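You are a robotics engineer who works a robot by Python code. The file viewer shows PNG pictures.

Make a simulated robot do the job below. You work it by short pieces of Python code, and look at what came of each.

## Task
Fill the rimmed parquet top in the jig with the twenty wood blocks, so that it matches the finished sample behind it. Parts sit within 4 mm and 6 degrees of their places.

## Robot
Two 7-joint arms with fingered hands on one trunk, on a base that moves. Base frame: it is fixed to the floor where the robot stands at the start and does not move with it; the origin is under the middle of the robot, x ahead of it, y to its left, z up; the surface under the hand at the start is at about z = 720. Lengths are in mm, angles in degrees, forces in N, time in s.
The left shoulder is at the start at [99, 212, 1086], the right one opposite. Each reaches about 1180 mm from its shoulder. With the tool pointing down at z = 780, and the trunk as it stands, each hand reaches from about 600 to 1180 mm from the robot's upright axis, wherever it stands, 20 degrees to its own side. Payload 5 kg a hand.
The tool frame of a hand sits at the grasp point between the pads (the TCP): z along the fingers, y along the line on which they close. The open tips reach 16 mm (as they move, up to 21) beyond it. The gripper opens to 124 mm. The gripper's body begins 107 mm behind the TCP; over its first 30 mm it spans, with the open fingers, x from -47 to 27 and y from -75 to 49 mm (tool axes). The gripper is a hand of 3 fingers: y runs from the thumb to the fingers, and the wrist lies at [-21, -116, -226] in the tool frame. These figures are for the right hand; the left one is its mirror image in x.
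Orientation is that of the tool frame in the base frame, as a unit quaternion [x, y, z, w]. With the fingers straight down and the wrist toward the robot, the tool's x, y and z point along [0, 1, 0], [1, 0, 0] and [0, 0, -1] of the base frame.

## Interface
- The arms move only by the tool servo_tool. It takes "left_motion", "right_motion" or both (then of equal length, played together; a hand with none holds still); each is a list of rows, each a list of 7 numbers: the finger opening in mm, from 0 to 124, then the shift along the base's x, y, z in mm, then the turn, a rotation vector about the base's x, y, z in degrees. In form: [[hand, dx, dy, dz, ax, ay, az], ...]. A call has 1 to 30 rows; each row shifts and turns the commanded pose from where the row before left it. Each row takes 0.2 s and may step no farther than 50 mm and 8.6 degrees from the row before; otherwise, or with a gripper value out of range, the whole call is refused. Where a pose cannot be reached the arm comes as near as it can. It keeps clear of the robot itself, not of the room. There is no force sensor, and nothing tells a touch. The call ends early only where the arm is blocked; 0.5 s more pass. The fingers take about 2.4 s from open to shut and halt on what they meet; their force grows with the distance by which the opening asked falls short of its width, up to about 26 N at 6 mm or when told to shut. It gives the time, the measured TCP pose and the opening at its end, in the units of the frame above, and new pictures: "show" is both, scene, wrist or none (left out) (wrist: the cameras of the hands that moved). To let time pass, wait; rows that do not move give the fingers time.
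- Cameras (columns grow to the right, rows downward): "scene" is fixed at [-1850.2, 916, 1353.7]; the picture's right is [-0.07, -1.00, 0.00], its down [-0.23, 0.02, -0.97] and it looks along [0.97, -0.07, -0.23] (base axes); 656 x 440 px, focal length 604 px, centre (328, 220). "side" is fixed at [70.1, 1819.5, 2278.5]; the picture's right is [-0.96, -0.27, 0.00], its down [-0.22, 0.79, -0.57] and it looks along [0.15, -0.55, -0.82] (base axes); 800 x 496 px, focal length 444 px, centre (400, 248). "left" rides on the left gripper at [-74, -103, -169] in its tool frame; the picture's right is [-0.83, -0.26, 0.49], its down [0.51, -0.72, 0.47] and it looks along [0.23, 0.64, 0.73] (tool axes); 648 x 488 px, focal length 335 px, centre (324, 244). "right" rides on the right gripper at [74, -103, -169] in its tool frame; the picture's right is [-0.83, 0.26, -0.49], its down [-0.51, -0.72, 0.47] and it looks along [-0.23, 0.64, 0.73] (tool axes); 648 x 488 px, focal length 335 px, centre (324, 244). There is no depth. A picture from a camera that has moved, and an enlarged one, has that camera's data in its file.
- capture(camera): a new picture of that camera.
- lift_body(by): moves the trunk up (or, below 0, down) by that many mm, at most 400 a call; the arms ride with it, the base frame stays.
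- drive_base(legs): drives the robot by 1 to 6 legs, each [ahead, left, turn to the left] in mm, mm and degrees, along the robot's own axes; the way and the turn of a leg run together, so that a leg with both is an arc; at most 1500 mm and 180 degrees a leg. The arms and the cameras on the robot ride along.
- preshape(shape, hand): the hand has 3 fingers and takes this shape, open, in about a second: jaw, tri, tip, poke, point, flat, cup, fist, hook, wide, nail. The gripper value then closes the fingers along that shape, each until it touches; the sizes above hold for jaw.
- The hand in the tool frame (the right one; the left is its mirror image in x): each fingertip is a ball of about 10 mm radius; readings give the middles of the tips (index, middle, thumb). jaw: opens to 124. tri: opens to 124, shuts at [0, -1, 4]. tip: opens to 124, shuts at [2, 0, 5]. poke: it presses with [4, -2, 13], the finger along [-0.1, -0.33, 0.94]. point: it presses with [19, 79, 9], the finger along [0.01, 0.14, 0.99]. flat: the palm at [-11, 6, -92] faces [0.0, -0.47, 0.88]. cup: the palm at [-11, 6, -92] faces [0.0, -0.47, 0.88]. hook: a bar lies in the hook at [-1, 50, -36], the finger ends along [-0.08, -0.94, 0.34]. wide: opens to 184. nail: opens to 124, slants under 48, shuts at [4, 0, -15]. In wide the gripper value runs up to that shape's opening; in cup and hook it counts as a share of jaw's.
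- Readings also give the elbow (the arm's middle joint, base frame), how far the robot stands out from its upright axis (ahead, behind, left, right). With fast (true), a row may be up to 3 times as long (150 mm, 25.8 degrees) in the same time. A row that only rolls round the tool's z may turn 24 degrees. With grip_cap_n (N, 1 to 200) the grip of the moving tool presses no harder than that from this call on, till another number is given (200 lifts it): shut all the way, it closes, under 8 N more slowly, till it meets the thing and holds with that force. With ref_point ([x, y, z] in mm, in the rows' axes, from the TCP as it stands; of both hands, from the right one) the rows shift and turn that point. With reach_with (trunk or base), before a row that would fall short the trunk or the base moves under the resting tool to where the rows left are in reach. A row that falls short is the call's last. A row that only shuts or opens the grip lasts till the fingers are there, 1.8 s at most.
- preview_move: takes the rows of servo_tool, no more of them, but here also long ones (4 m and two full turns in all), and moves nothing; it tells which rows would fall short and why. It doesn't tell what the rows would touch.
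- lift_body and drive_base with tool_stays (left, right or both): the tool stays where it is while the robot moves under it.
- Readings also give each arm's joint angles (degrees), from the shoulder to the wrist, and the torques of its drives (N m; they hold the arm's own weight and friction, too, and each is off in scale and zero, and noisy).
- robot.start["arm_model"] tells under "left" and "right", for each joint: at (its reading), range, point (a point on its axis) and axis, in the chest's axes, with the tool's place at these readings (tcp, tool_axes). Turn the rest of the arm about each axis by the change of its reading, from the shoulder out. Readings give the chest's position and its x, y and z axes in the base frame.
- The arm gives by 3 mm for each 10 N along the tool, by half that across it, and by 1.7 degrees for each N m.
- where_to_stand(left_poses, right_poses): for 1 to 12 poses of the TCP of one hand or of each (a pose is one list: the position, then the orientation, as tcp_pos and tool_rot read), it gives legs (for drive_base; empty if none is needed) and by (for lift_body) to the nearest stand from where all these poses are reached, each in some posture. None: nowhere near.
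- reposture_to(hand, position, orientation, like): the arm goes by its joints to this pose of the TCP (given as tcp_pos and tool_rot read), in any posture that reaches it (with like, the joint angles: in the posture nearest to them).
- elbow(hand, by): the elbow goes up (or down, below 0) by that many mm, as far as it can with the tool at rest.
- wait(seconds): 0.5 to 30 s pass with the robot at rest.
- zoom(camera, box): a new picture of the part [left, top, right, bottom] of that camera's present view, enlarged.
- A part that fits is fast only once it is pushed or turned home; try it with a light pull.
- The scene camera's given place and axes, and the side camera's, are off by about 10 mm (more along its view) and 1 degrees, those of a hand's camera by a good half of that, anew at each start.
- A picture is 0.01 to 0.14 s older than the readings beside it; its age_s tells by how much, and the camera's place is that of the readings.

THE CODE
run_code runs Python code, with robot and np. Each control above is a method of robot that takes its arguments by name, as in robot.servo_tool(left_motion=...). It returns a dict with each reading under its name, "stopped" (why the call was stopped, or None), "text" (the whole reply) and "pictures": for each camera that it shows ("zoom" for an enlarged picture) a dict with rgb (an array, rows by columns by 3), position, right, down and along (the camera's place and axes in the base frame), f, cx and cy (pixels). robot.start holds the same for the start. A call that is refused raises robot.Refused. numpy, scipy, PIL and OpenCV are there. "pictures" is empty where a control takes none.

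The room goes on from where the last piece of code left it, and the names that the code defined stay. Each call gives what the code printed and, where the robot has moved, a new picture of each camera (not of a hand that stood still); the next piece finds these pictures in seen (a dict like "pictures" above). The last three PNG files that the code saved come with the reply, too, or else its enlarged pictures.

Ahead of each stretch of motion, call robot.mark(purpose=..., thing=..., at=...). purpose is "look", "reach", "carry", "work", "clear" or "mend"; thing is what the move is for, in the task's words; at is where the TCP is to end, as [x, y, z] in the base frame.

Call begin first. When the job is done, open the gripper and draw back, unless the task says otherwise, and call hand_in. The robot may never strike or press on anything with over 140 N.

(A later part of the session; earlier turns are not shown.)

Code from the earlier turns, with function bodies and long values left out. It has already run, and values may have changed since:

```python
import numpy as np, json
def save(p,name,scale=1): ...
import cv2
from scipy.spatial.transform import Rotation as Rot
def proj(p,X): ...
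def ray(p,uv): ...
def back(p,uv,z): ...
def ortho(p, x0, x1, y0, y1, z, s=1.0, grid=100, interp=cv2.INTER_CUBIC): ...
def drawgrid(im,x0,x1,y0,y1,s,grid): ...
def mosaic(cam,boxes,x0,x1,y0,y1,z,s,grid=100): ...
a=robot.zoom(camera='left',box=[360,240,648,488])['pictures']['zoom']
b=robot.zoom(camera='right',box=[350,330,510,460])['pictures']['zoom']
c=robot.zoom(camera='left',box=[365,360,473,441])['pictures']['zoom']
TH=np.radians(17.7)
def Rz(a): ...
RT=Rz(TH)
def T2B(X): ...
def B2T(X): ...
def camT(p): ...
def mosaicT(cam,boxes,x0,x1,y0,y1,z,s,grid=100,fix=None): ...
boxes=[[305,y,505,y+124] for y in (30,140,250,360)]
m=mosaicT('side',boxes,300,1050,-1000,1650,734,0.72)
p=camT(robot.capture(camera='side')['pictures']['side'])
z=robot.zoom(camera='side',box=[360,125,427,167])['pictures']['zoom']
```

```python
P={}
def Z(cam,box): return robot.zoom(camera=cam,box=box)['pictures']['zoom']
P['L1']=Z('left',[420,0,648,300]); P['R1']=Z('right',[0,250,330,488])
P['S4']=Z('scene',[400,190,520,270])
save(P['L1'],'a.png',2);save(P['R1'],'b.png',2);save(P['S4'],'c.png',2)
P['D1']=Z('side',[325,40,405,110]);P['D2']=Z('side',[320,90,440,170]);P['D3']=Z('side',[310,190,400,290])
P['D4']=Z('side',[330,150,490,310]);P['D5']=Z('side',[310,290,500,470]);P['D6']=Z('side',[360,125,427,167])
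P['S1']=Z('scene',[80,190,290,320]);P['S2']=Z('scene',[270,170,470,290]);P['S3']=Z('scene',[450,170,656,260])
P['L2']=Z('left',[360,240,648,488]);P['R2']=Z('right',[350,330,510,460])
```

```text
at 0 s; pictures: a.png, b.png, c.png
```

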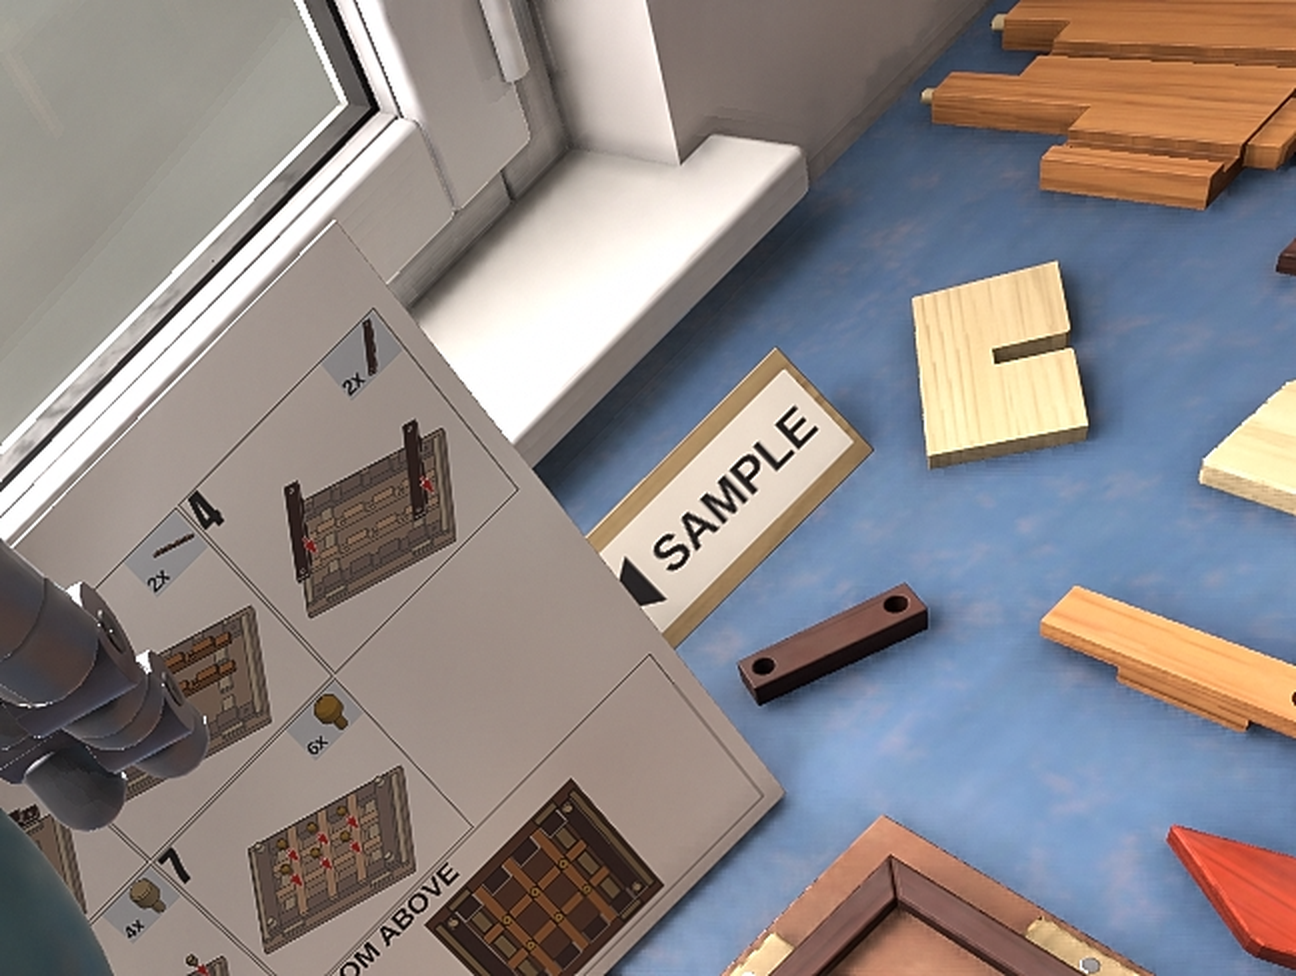

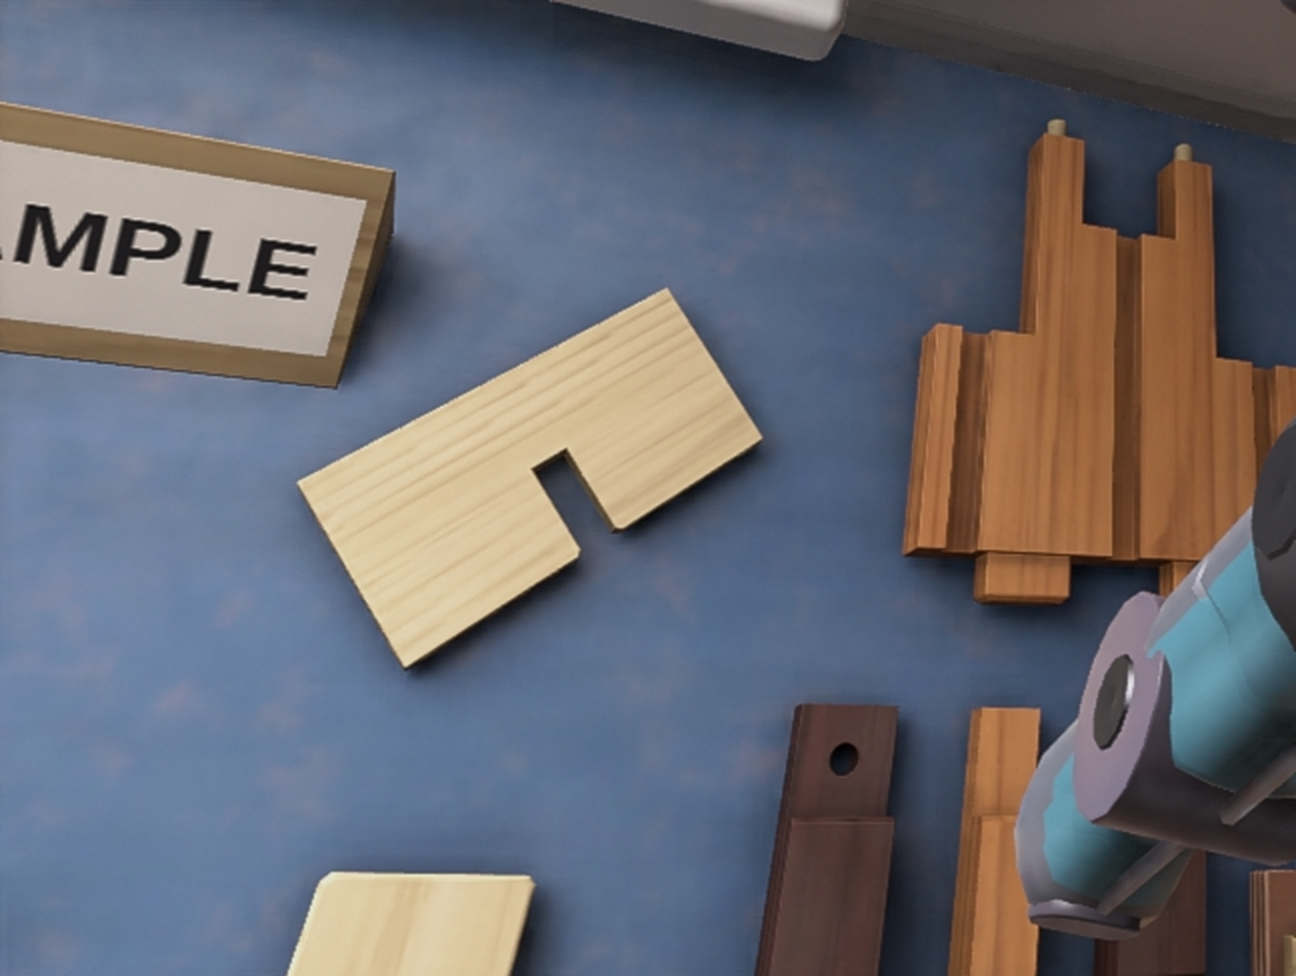

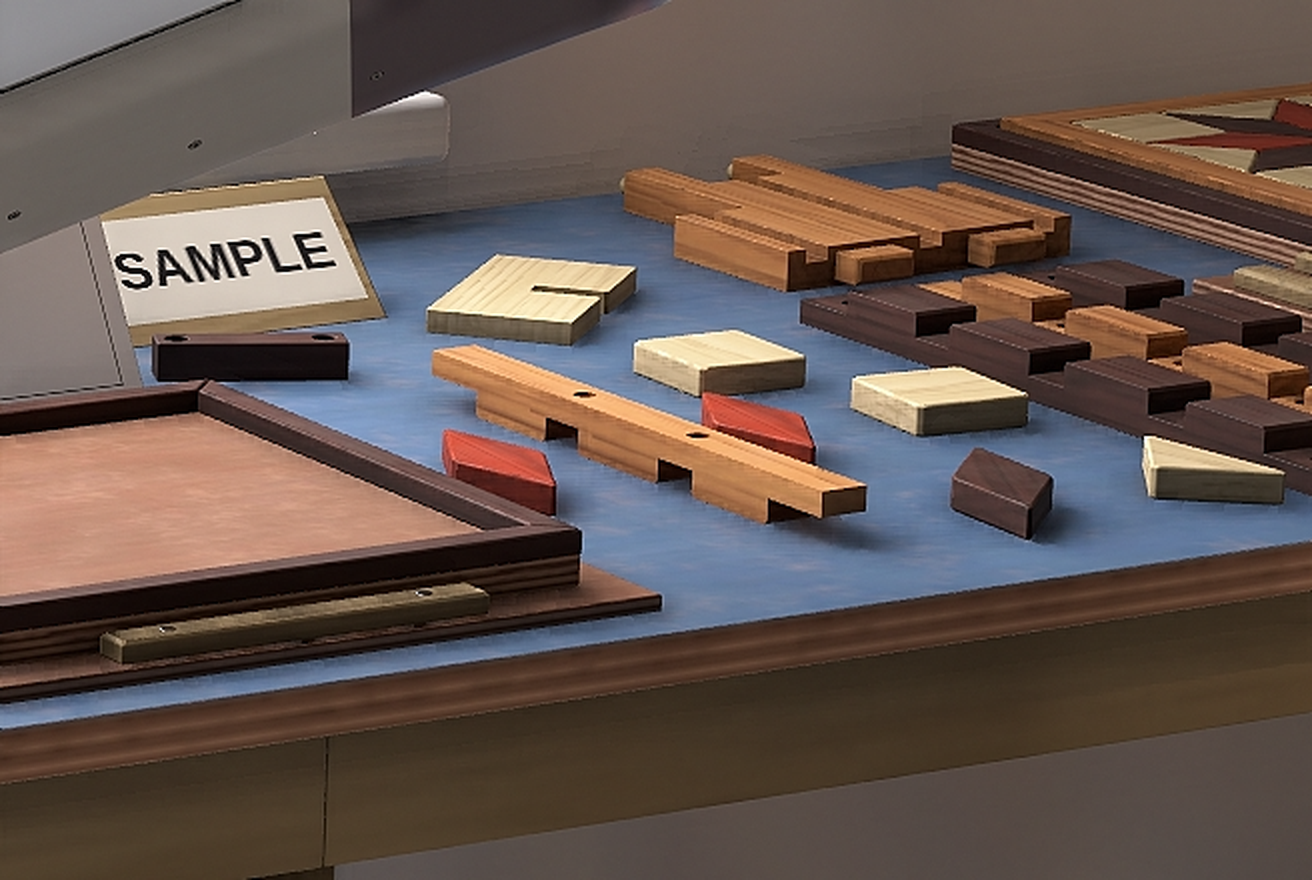

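```python
from scipy.optimize import least_squares
SC={'L1':2,'R1':2,'S4':2,'D1':1.5,'D2':1.5,'D3':1.5,'D4':1,'D5':1,'D6':1.4,'S1':1.8,'S2':1.8,'S3':1.8,'L2':1.6,'R2':1.6}
CN={'L':'left','R':'right','S':'scene','D':'side'}
obs={
'A':dict(R1=(667,288),L1=(912,297),S4=(497,254),D2=(309,403)),
'B':dict(R1=(298,482),L1=(928,456),S4=(427,309),D2=(437,500)),
'C':dict(R1=(405,665),L1=(1087,424),S4=(571,320)),
'Dd':dict(R1=(762,437),L1=(1058,262),S4=(637,267),D2=(390,353)),
'kh':dict(L1=(896,604),S4=(324,337),D6=(193,466)),
'kh2':dict(L1=(763,666),S4=(176,338)),
't_sign':dict(L1=(873,449),R1=(337,388),S4=(386,317)),
'sign2':dict(L1=(776,348),R1=(395,170),S4=(323,176)),
'dw1':dict(L1=(923,97),R1=(1057,122),D2=(147,253),S4=(621,184)),
'dw2':dict(L1=(993,22),R1=(1184,146),D2=(147,188),S4=(729,171)),
'bar1':dict(L1=(1041,622),D6=(359,395),S4=(432,350)),
'bar2':dict(L1=(1076,586),D6=(359,367),S4=(476,344)),
'rimBR':dict(L1=(891,855),S4=(206,379),D4=(330,49),L2=(644,72)),
'plBR':dict(L1=(883,815),D2=(629,706)),
'rimBL':dict(L2=(217,496),S2=(575,403),D3=(855,99)),
'rimFL':dict(S2=(755,490),D4=(499,160)),
'plBL':dict(L2=(169,496),S2=(535,426),D3=(823,148)),
'plFL':dict(S2=(743,535),D4=(512,179)),
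'postTR':dict(L1=(335,220),D2=(218,344)),
'smpFL':dict(R2=(192,674),D1=(716,566),S3=(408,367)),
'smpi1':dict(R2=(296,515),D1=(647,523)),
'smpi2':dict(R2=(748,530),D1=(643,332)),
'smpC':dict(D1=(486,431),S3=(421,321)),
'dh':dict(R1=(843,759),D2=(549,300),S4=(845,302)),
't_FL':dict(S1=(58,657),D5=(633,450)),
'cBL':dict(S1=(541,450),D5=(423,219)),
'cFL':dict(S1=(607,553),D5=(580,211)),
'cFR':dict(S1=(1057,490),D5=(554,33)),
'pcBL':dict(S1=(668,377),D5=(320,150)),
'plaBL':dict(S2=(311,443),D3=(772,357)),
'pcTR':dict(S2=(118,31),D3=(417,176)),
'plTL':dict(S2=(222,28),D3=(467,76)),
}
def toolpose(r,h): return np.array(r[h+'_tcp_pos'],float),Rot.from_quat(r[h+'_tool_rot']).as_matrix()
def tips(r,h):
    p,R=toolpose(r,h); return p+np.array(r[h+'_fingertips'])@R.T
tl=tips(robot.start,'left');tr=tips(robot.start,'right')
known=[(tl[2],'D6',(833,490)),(tl[1],'D6',(260,420)),(tr[2],'D1',(729,411)),(tr[0],'D1',(415,370))]
def adj(p,d):
    # d: shift (cam axes, mm), turn (cam axes, deg)
    A=np.stack([p['right'],p['down'],p['along']],1); U,_,Vt=np.linalg.svd(A); A=U@Vt
    q=dict(p); q['position']=np.asarray(p['position'])+A@d[:3]
    A=A@Rot.from_rotvec(np.radians(d[3:6])).as_matrix()
    q['right'],q['down'],q['along']=A.T
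    return q
def tri(lst):
    A=np.zeros((3,3));b=np.zeros(3)
    for p,uv in lst:
        r=ray(p,uv);r/=np.linalg.norm(r);M=np.eye(3)-np.outer(r,r);A+=M;b+=M@p['position']
    return np.linalg.solve(A,b)
names=list(obs);cams=['L','R','S','D']
X0=np.array([tri([(P[k],np.array(v)/SC[k]) for k,v in obs[n].items()]) for n in names])
def res(x,ver=False):
    D={c:x[6*i:6*i+6] for i,c in enumerate(cams)}; X=x[25:].reshape(-1,3); r=[]
    Q={k:adj(P[k],D[k[0]]) for k in SC}
    for n,Xi in zip(names,X):
        for k,v in obs[n].items():
            e=(proj(Q[k],Xi)*SC[k]-v); r+=list(e/1.5)
            if ver and np.linalg.norm(e)>3: print(n,k,e.round(1))
        if n.startswith('t_'): r.append((Xi[2]-x[24])/0.5)
    for Xi,k,v in known:
        e=(proj(Q[k],Xi)*SC[k]-v); r+=list(e/5)
        if ver: print('tip',k,e.round(1))
    for c in cams:
        s=(4,0.4) if c in 'LR' else (10,0.8)
        r+=list(D[c][:3]/s[0])+list(D[c][3:]/s[1])
    r.append((x[24]-720)/5)
    return np.array(r)
sol=least_squares(res,np.r_[np.zeros(24),720,X0.ravel()],loss='soft_l1')
res(sol.x,True)
CAL={CN[c]:sol.x[6*i:6*i+6].copy() for i,c in enumerate(cams)}
np.set_printoptions(suppress=True,precision=2,linewidth=150)
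print(CAL,sol.x[24])
PT=dict(zip(names,sol.x[25:].reshape(-1,3)))
for n in names: print(n,PT[n],B2T(PT[n]))
```

```text
bar1 D6 [ 0.3 15.1]
smpFL S3 [-4.6  1. ]
smpC S3 [-1.6  2.9]
dh S4 [ 4.5 -0.5]
tip D6 [ 2.4 -4.7]
tip D6 [-0.9  6.7]
tip D1 [-2.3 -5.2]
tip D1 [-0.6 -0.7]
{'left': array([ 0.47, -0.75,  0.06, -0.39,  0.23, -0.34]), 'right': array([ 3.45, -1.76,  0.1 ,  0.18,  0.26, -0.18]), 'scene': array([-2.38, -3.46, -2.2 , -0.34,  0.35,  0.63]), 'side': array([ 8.77, -5.66, -4.8 , -0.07,  0.01, -0.18])} 721.9067311444522
A [804.59 160.19 731.74] [815.2  -92.02 731.74]
B [711.7  214.72 731.33] [743.29 -11.83 731.33]
C [681.86 163.66 732.42] [699.34 -51.4  732.42]
Dd [774.51 108.98 731.52] [ 770.98 -131.65  731.52]
kh [644.7  274.02 737.66] [697.49  65.04 737.66]
kh2 [650.59 332.16 737.54] [720.78 118.64 737.54]
t_sign [739.3  223.85 721.95] [772.36 -11.52 721.95]
sign2 [786.16 239.91 771.39] [821.88 -10.47 771.39]
dw1 [936.98  66.06 730.84] [ 912.71 -221.94  730.84]
dw2 [958.12  11.17 730.81] [ 916.16 -280.66  730.81]
bar1 [602.08 241.85 742.11] [647.11  47.34 742.11]
bar2 [607.94 223.41 741.93] [647.09  28.   741.93]
rimBR [539.86 345.08 748.65] [619.22 164.61 748.65]
plBR [565.59 332.24 727.07] [639.83 144.55 727.07]
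rimBL [462.59 571.81 747.9 ] [614.54 404.1  747.9 ]
rimFL [235.77 494.24 747.73] [374.87 399.16 747.73]
plBL [475.24 597.55 728.48] [634.42 424.78 728.48]
plFL [211.73 506.07 726.39] [355.57 417.74 726.39]
postTR [738.33 404.02 985.61] [826.21 160.42 985.61]
smpFL [ 763.76 -177.7   744.98] [ 673.58 -401.49  744.98]
smpi1 [ 809.   -201.73  745.47] [ 709.37 -438.14  745.47]
smpi2 [ 865.29 -364.92  743.29] [ 713.38 -610.73  743.29]
smpC [ 916.55 -253.07  746.9 ] [ 796.22 -519.75  746.9 ]
dh [701.1   42.23 732.14] [ 680.75 -172.93  732.14]
t_FL [-146.83 1474.97  721.88] [ 308.56 1449.79  721.88]
cBL [ 161.95 1277.21  728.38] [ 542.6  1167.51  728.38]
cFL [ -32.72 1210.59  728.17] [ 336.88 1163.23  728.17]
cFR [ 51.63 962.98 727.74] [341.96 901.7  727.74]
pcBL [ 320.57 1220.7   725.73] [ 676.53 1065.45  725.73]
plaBL [459.27 752.52 725.  ] [666.32 577.26 725.  ]
pcTR [599.08 872.24 986.15] [835.91 648.81 986.15]
plTL [598.44 801.65 985.89] [813.84 581.76 985.89]
at 0 s; pictures: none, as the robot has not moved
```

```python
TH=np.radians(18.85);RT=Rz(TH)
def ZC(cam,box): return camT(adj(Z(cam,box),CAL[cam]))
def capC(cam): return camT(adj(robot.capture(camera=cam)['pictures'][cam],CAL[cam]))
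FULL={c:capC(c) for c in ('side','scene','left','right')}
def zoomat(cam,X,half,full=None,minw=None):
    p=full or FULL[cam]; X=np.asarray(X,float)
    C=np.array([X+[a*half,b*half,0] for a in(-1,1) for b in(-1,1)])
    uv=proj(p,C);H,W=p['rgb'].shape[:2]
    lo=uv.min(0);hi=uv.max(0);c=(lo+hi)/2;w=max(hi[0]-lo[0],(hi[1]-lo[1])*W/H,W/6);w=min(w,W);h=w*H/W
    x0=np.clip(c[0]-w/2,0,W-w);y0=np.clip(c[1]-h/2,0,H-h)
    return ZC(cam,[int(x0),int(y0),min(W,int(np.ceil(x0+w))),min(H,int(np.ceil(y0+h)))])
def view(cam,X,half,s,grid=20,full=None):
    p=zoomat(cam,X,half,full)
    return ortho(p,X[0]-half,X[0]+half,X[1]-half,X[1]+half,X[2],s,grid)
for n in ('rimBR','rimBL','rimFL','smpC','smpi1','smpi2','smpFL'): print(n,B2T(PT[n]))
a=view('side',[786,-536,746],135,3.3,50);b=view('right',[786,-536,746],135,3.3,50)
save(np.hstack([a,b]),'a.png')
a=view('side',[503,274,748],145,3.1,50);b=view('left',[503,274,748],145,3.1,50)
save(np.hstack([a,b]),'b.png')
p=zoomat('side',[500,640,735],220)
save(ortho(p,330,720,400,880,735,2.5,50),'c.png')
```

```text
rimBR [622.4  152.15 748.65]
rimBL [622.53 391.68 747.9 ]
rimFL [382.81 391.56 747.73]
smpC [ 785.63 -535.62  746.9 ]
smpi1 [ 700.43 -452.29  745.47]
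smpi2 [ 700.98 -624.92  743.29]
smpFL [ 665.38 -414.93  744.98]
at 0 s; pictures: a.png, b.png, c.png
```

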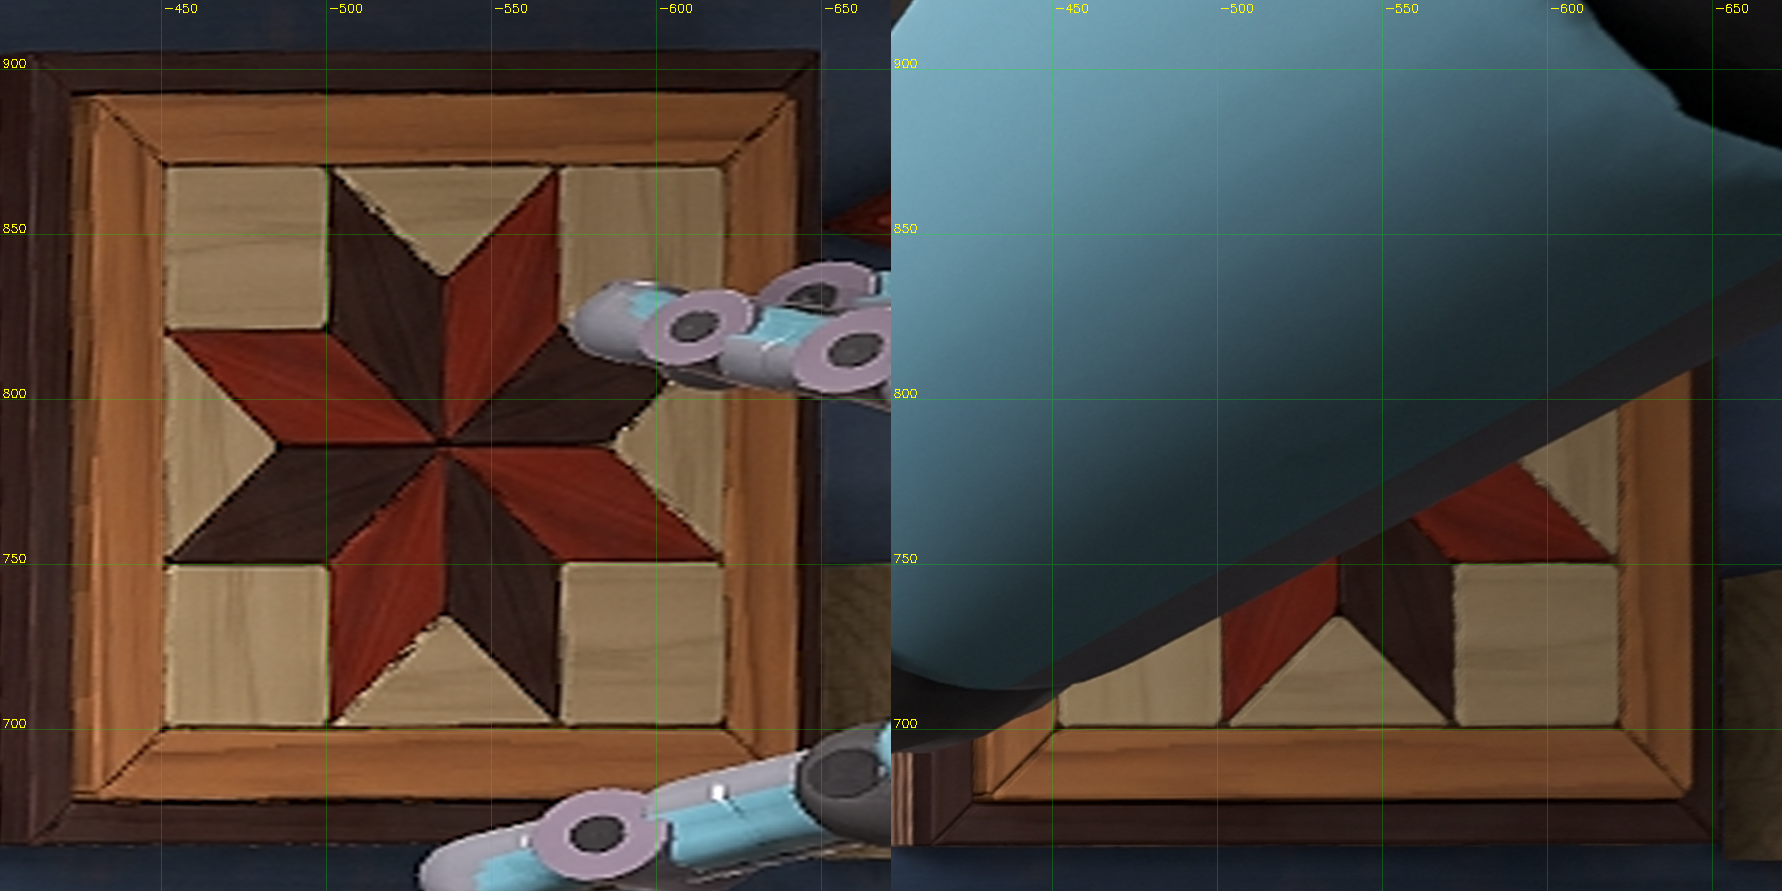

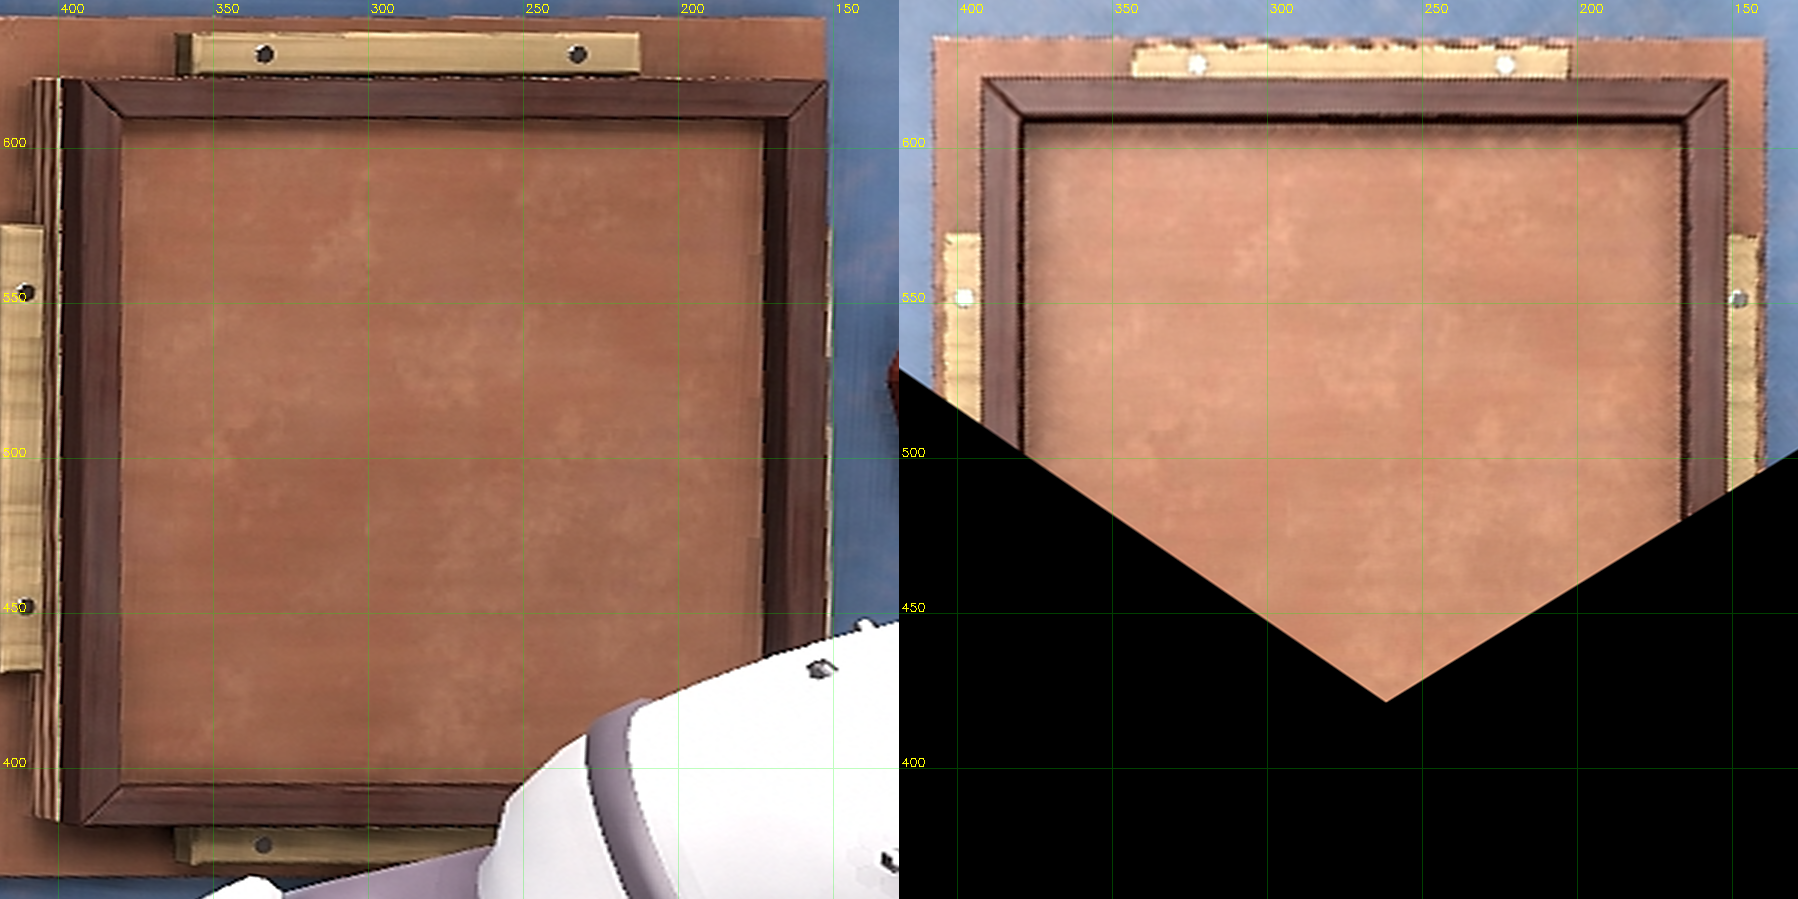

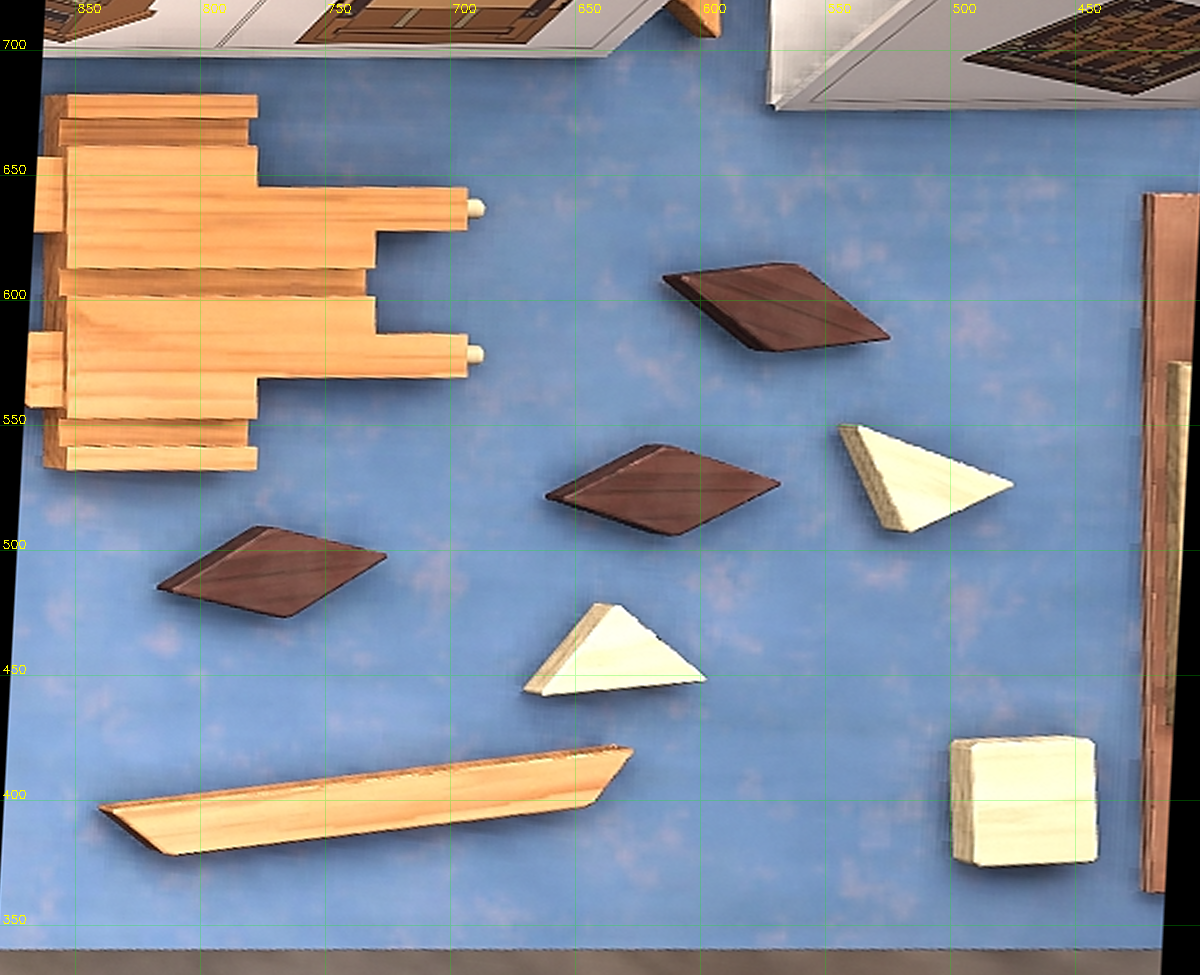

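```python
a=view('right',[712,-600,746],48,10,10)
save(a,'a.png')
b=ZC('scene',[325,225,435,299]); save(b,'b.png',2.2); Pb=b
c=ZC('left',[190,395,298,476]); d=ZC('scene',[265,205,375,279])
im=np.zeros((488,648+656,3),np.uint8); im[:,:648]=c['rgb']; im[:440,648:]=d['rgb']; save(im,'c.png',1.45)
```

```text
at 0 s; pictures: a.png, b.png, c.png
```

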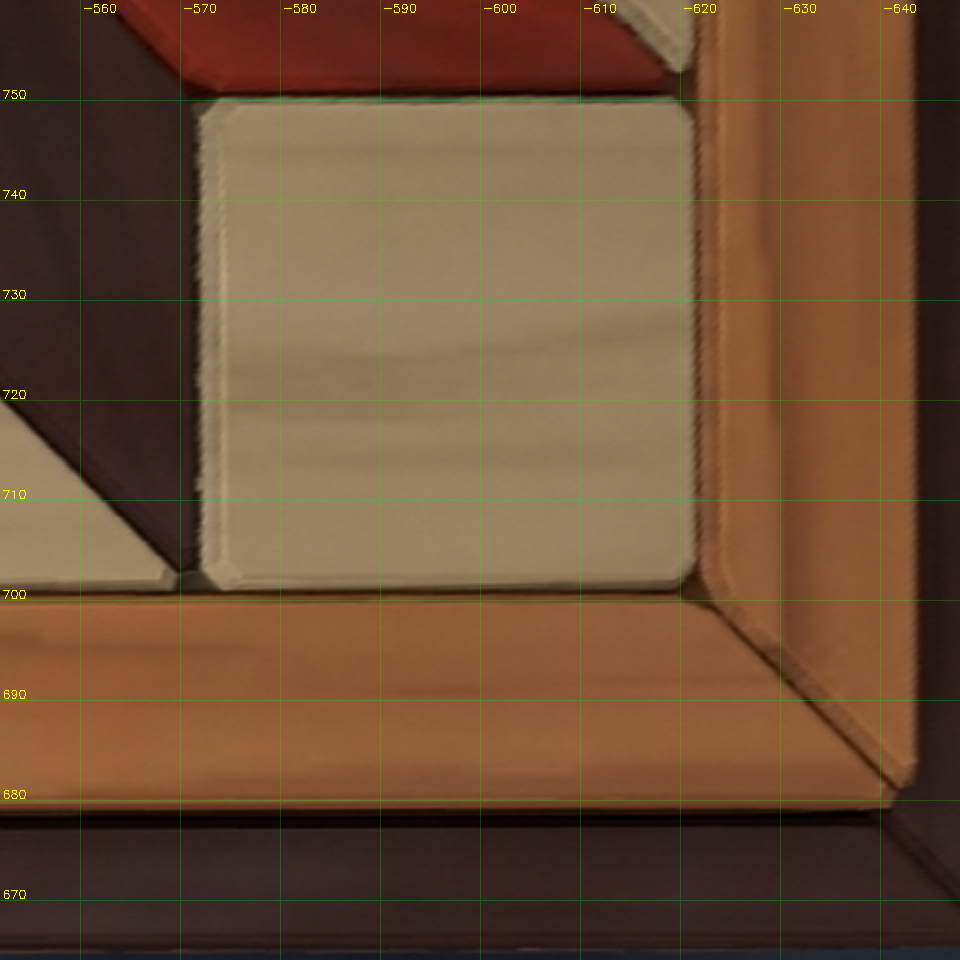

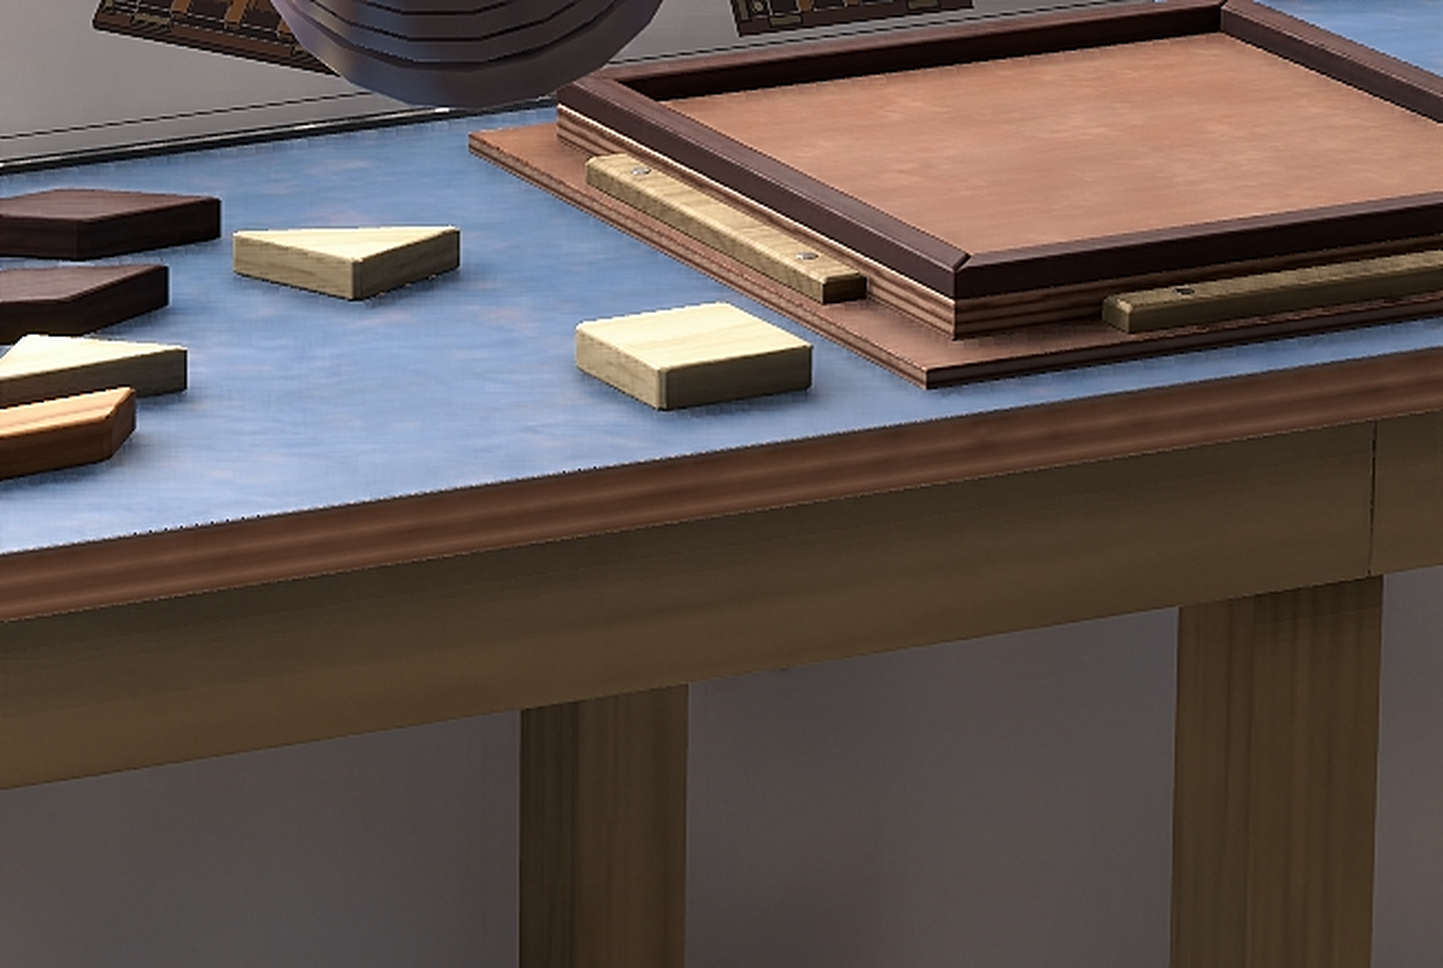

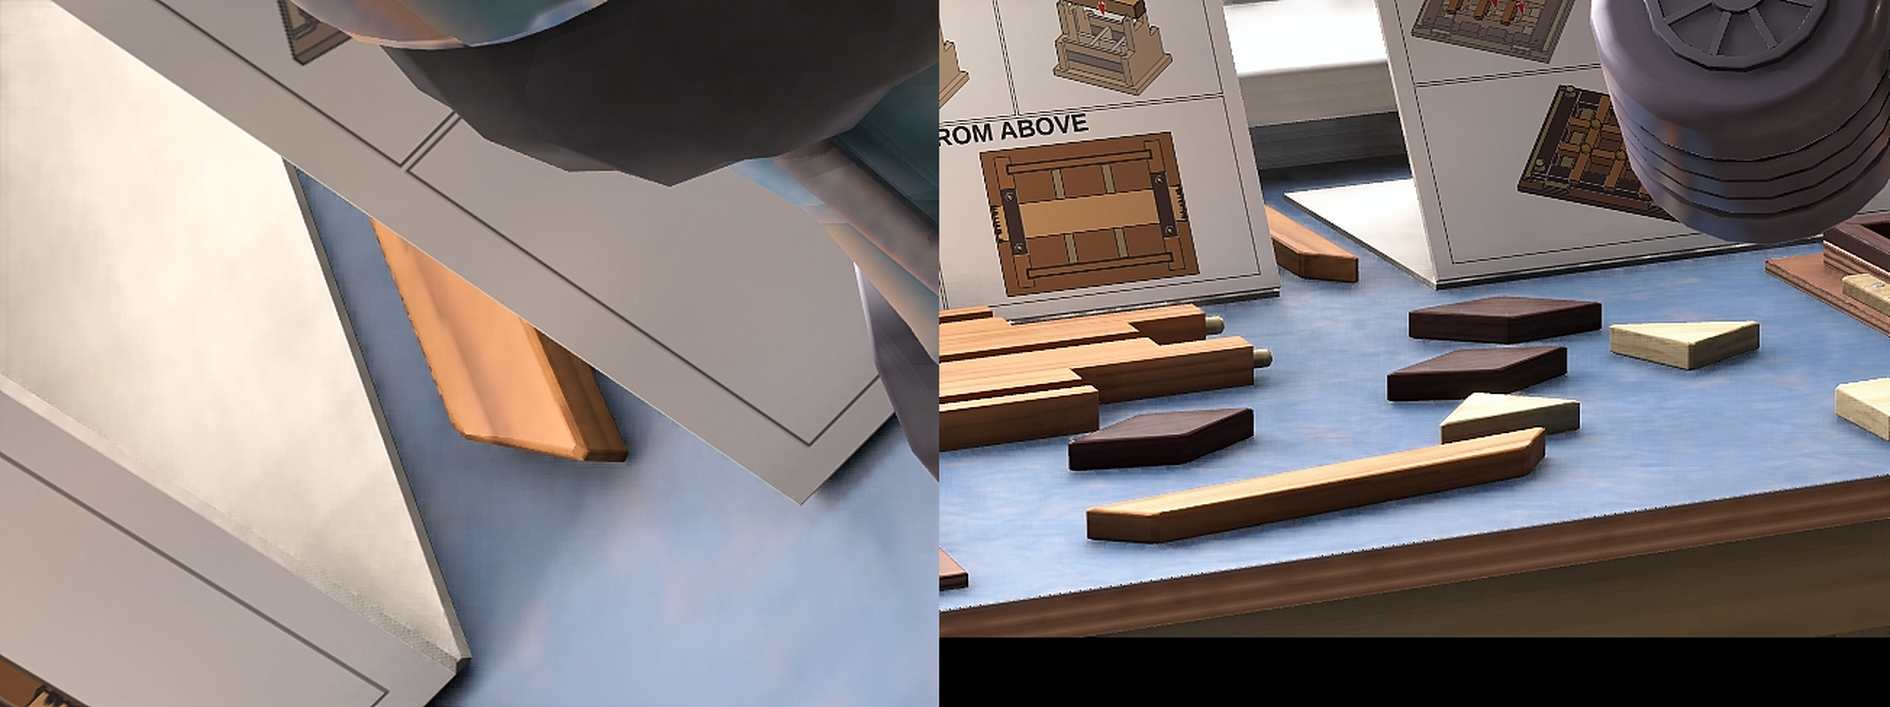

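```python
def PC(k): return camT(adj(P[k],CAL[CN[k[0]]]))
def tri2(**kw): return tri([(PC(k),np.array(v)/SC[k]) for k,v in kw.items()])
print('sill corner',tri2(L1=(800,148),D2=(150,303),S4=(447,95)))
print('sill/wall',tri2(L1=(716,136),D2=(42,304)), tri2(L1=(680,163),D2=(37,333)))
for n in ('pcBL','plaBL','pcTR','plTL','postTR','t_FL'): print(n,B2T(PT[n]))
print('wall foot',back(PC('R1'),np.array([1000,75])/2,721.3),back(PC('D1'),np.array([247,70])/1.5,721.3),back(PC('D1'),np.array([207,740])/1.5,721.3))
m=None
fx=lambda p:adj(p,CAL['side'])
m=mosaicT('side',[[305,375,438,458],[370,395,503,477],[310,320,443,402],[330,280,463,362]],320,930,850,1480,733.3,1.7,50,fix=fx)
save(m,'a.png')
m=mosaicT('side',[[318,35,451,117]],600,980,-920,-600,733.3,2.5,50,fix=fx); save(m,'b.png')
a=ortho(PC('S4'),340,700,-230,160,733.3,2.2,50);b=mosaicT('side',[[340,105,473,187]],340,700,-230,160,733.3,2.2,50,fix=fx)
save(np.hstack([a,b]),'c.png')
```

```text
sill corner [ 896.55 -136.96  781.8 ]
sill/wall [ 956.13 -140.86  778.77] [ 957.15 -113.95  782.15]
pcBL [ 697.78 1051.66  725.73]
plaBL [677.77 563.77 725.  ]
pcTR [848.76 631.91 986.15]
plTL [825.35 565.3  985.89]
postTR [829.26 143.8  985.61]
t_FL [ 337.6  1443.3   721.88]
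wall foot [ 928.96 -217.26  721.3 ] [ 930.23 -927.39  721.3 ] [ 929.69 -317.42  721.3 ]
at 0 s; pictures: a.png, b.png, c.png
```

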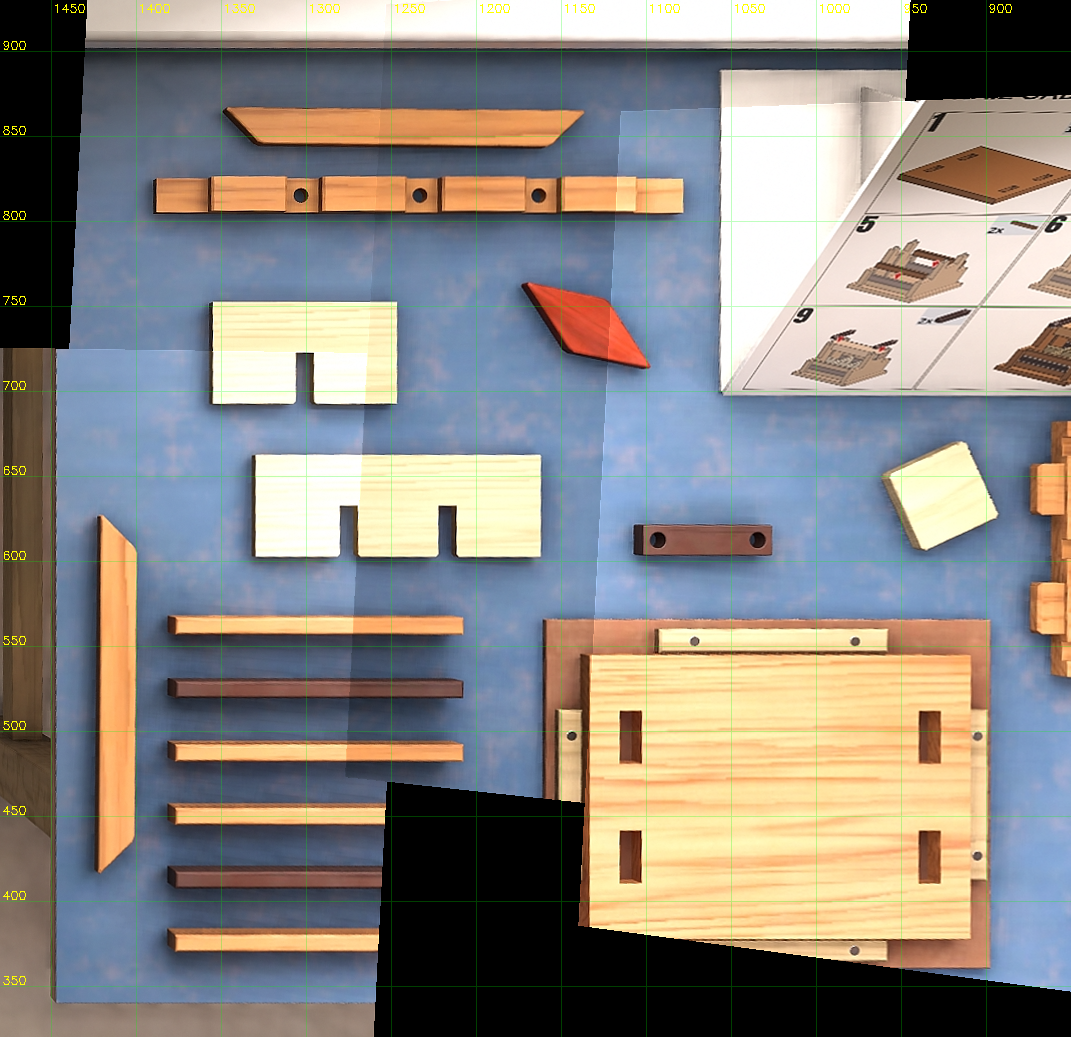

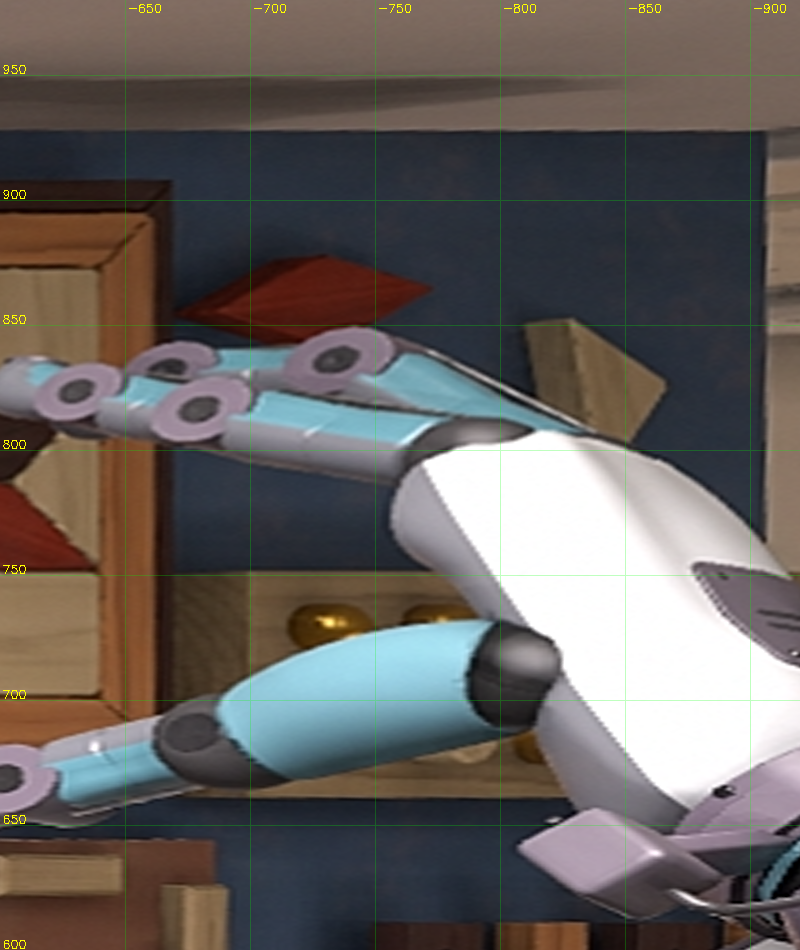

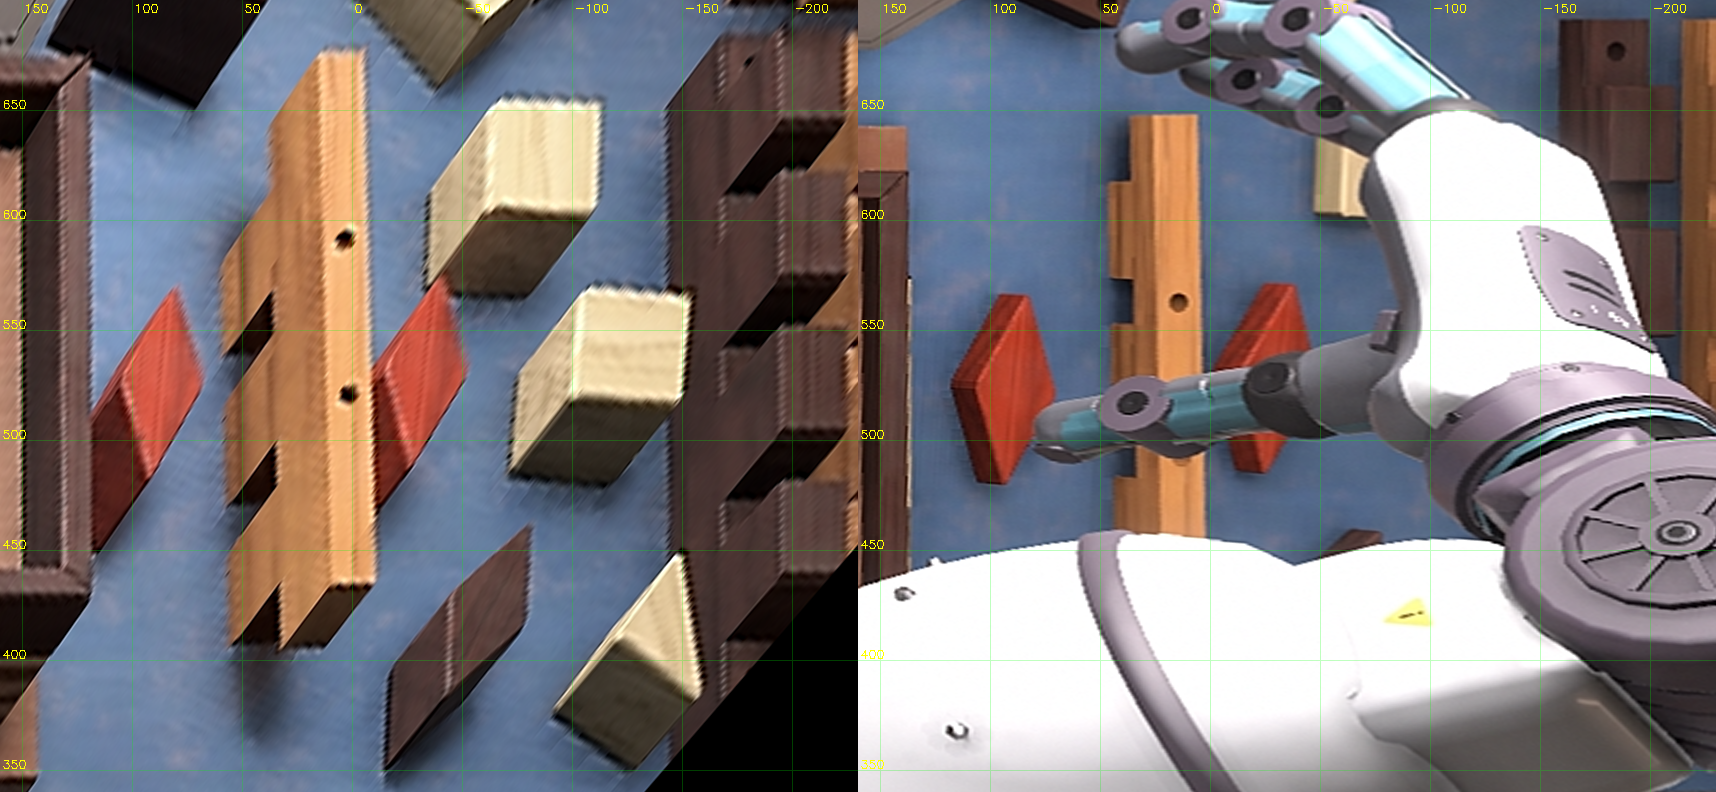

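```python
AM=robot.start['arm_model']
def rv(a,deg): return Rot.from_rotvec(np.asarray(a,float)/np.linalg.norm(a)*np.radians(deg)).as_matrix()
def fk(h,q):
    m=AM[h];R=np.eye(3);t=np.zeros(3);pts=[];axs=[]
    for i in range(7):
        a=np.array(m['axis'][i]);p=np.array(m['point'][i])
        pts.append(R@p+t);axs.append(R@a)
        Ri=rv(a,q[i]-m['at'][i]); t=t+R@(p-Ri@p); R=R@Ri
    return R@np.array(m['tcp'])+t,R@np.array(m['tool_axes']).T,np.array(pts),np.array(axs)
R0=np.array([[0,1,0],[1,0,0],[0,0,-1.]]).T
def toolR(yaw,pitch=0,roll=0):
    # table frame; yaw 0: thumb->fingers along +u; pitch>0: finger tips point ahead (+y tool raised); roll about tool y
    return Rz(np.radians(yaw))@R0@rv([1,0,0],-pitch)@rv([0,1,0],roll)
def chestT(stand,cp=(83.1,0,1098.5),tilt=36.16):
    Rb=Rz(np.radians(stand[2])); return Rb@np.array(cp)+[stand[0],stand[1],0], Rb@rv([0,1,0],tilt)
def ik_all(h,ch,p,R,n=24):
    # sweep of the elbow circle, numeric refine
    pc=ch[1].T@(np.array(p)-ch[0]);Rc=ch[1].T@R
    rng=np.array(AM[h]['range']);out=[]
    seeds=[[60,20,0,90,0,-60,0],[40,60,60 if h=='left' else -60,90,60,-70,0],[100,10,50 if h=='left' else -50,80,40,-80,50],[30,90,90 if h=='left' else -90,90,90,-60,0],[60,30,30 if h=='left' else -30,90,90,-70,-90],[60,30,30 if h=='left' else -30,90,0,-70,90]]
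    for s in seeds:
        q=np.array(s,float)
        for it in range(60):
            P_,R_,pts,axs=fk(h,q)
            e=np.r_[pc-P_,Rot.from_matrix(Rc@R_.T).as_rotvec()*300]
            J=np.vstack([np.cross(axs,P_-pts).T,axs.T*300])*np.pi/180
            mid=rng.mean(1);hw=(rng[:,1]-rng[:,0])/2;xx=(q-mid)/hw
            g=-20*xx**7
            Ji=J.T@np.linalg.inv(J@J.T+0.05*np.eye(6))
            dq=Ji@e+(np.eye(7)-Ji@J)@g*(1 if it<50 else 0)
            dq*=min(1,20/np.abs(dq).max()) if np.abs(dq).max()>0 else 1
            q=np.clip(q+dq,rng[:,0],rng[:,1])
        P_,R_,pts,axs=fk(h,q);e=np.r_[pc-P_,Rot.from_matrix(Rc@R_.T).as_rotvec()*300]
        if np.linalg.norm(e)<2: out.append((np.min(np.minimum(q-rng[:,0],rng[:,1]-q)),q,ch[1]@pts[3]+ch[0]))
    out.sort(key=lambda a:-a[0]);return out
print(toolR(0,20))
import time;t0=time.time()
ch=chestT((-170,650,0))
for h in('left','right'):
  for name,p in [('jig',(503,272,755))]+([('S3',(855,1242,738)),('S4',(520,1410,738)),('D2',(524,612,738))] if h=='left' else [('D2',(524,612,738)),('Q4',(540,-100,738))]):
    s=''
    for yaw in range(-150,151,30):
        o=ik_all(h,ch,p,toolR(yaw)); s+=f'{yaw}:{o[0][0]:.0f}/{o[0][2][2]:.0f} ' if o else f'{yaw}:- '
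    print(h,name,s)
print(time.time()-t0)
```

```text
[[ 0.    0.94  0.34]
 [ 1.    0.    0.  ]
 [ 0.    0.34 -0.94]]
left jig -150:4/1000 -120:15/959 -90:20/925 -60:21/913 -30:18/939 0:12/986 30:4/990 60:- 90:- 120:- 150:- 
left S3 -150:- -120:- -90:- -60:- -30:- 0:24/955 30:37/905 60:29/948 90:- 120:- 150:- 
left S4 -150:- -120:- -90:11/1014 -60:26/970 -30:45/948 0:62/975 30:56/999 60:41/984 90:33/1183 120:27/843 150:26/966 
left D2 -150:26/988 -120:36/924 -90:42/866 -60:34/803 -30:28/782 0:23/925 30:5/669 60:- 90:- 120:- 150:11/1085 
right jig -150:5/1116 -120:1/1130 -90:9/1100 -60:16/1047 -30:19/977 0:21/974 30:28/982 60:38/974 90:37/967 120:24/1007 150:15/1059 
right D2 -150:11/1094 -120:3/1121 -90:2/1165 -60:15/1123 -30:20/1067 0:23/930 30:25/885 60:32/893 90:41/920 120:36/947 150:25/999 
right Q4 -150:25/971 -120:25/885 -90:28/802 -60:41/988 -30:57/1020 0:65/1020 30:49/974 60:28/977 90:10/1015 120:- 150:- 
22.315281867980957
at 0 s; pictures: none, as the robot has not moved
```

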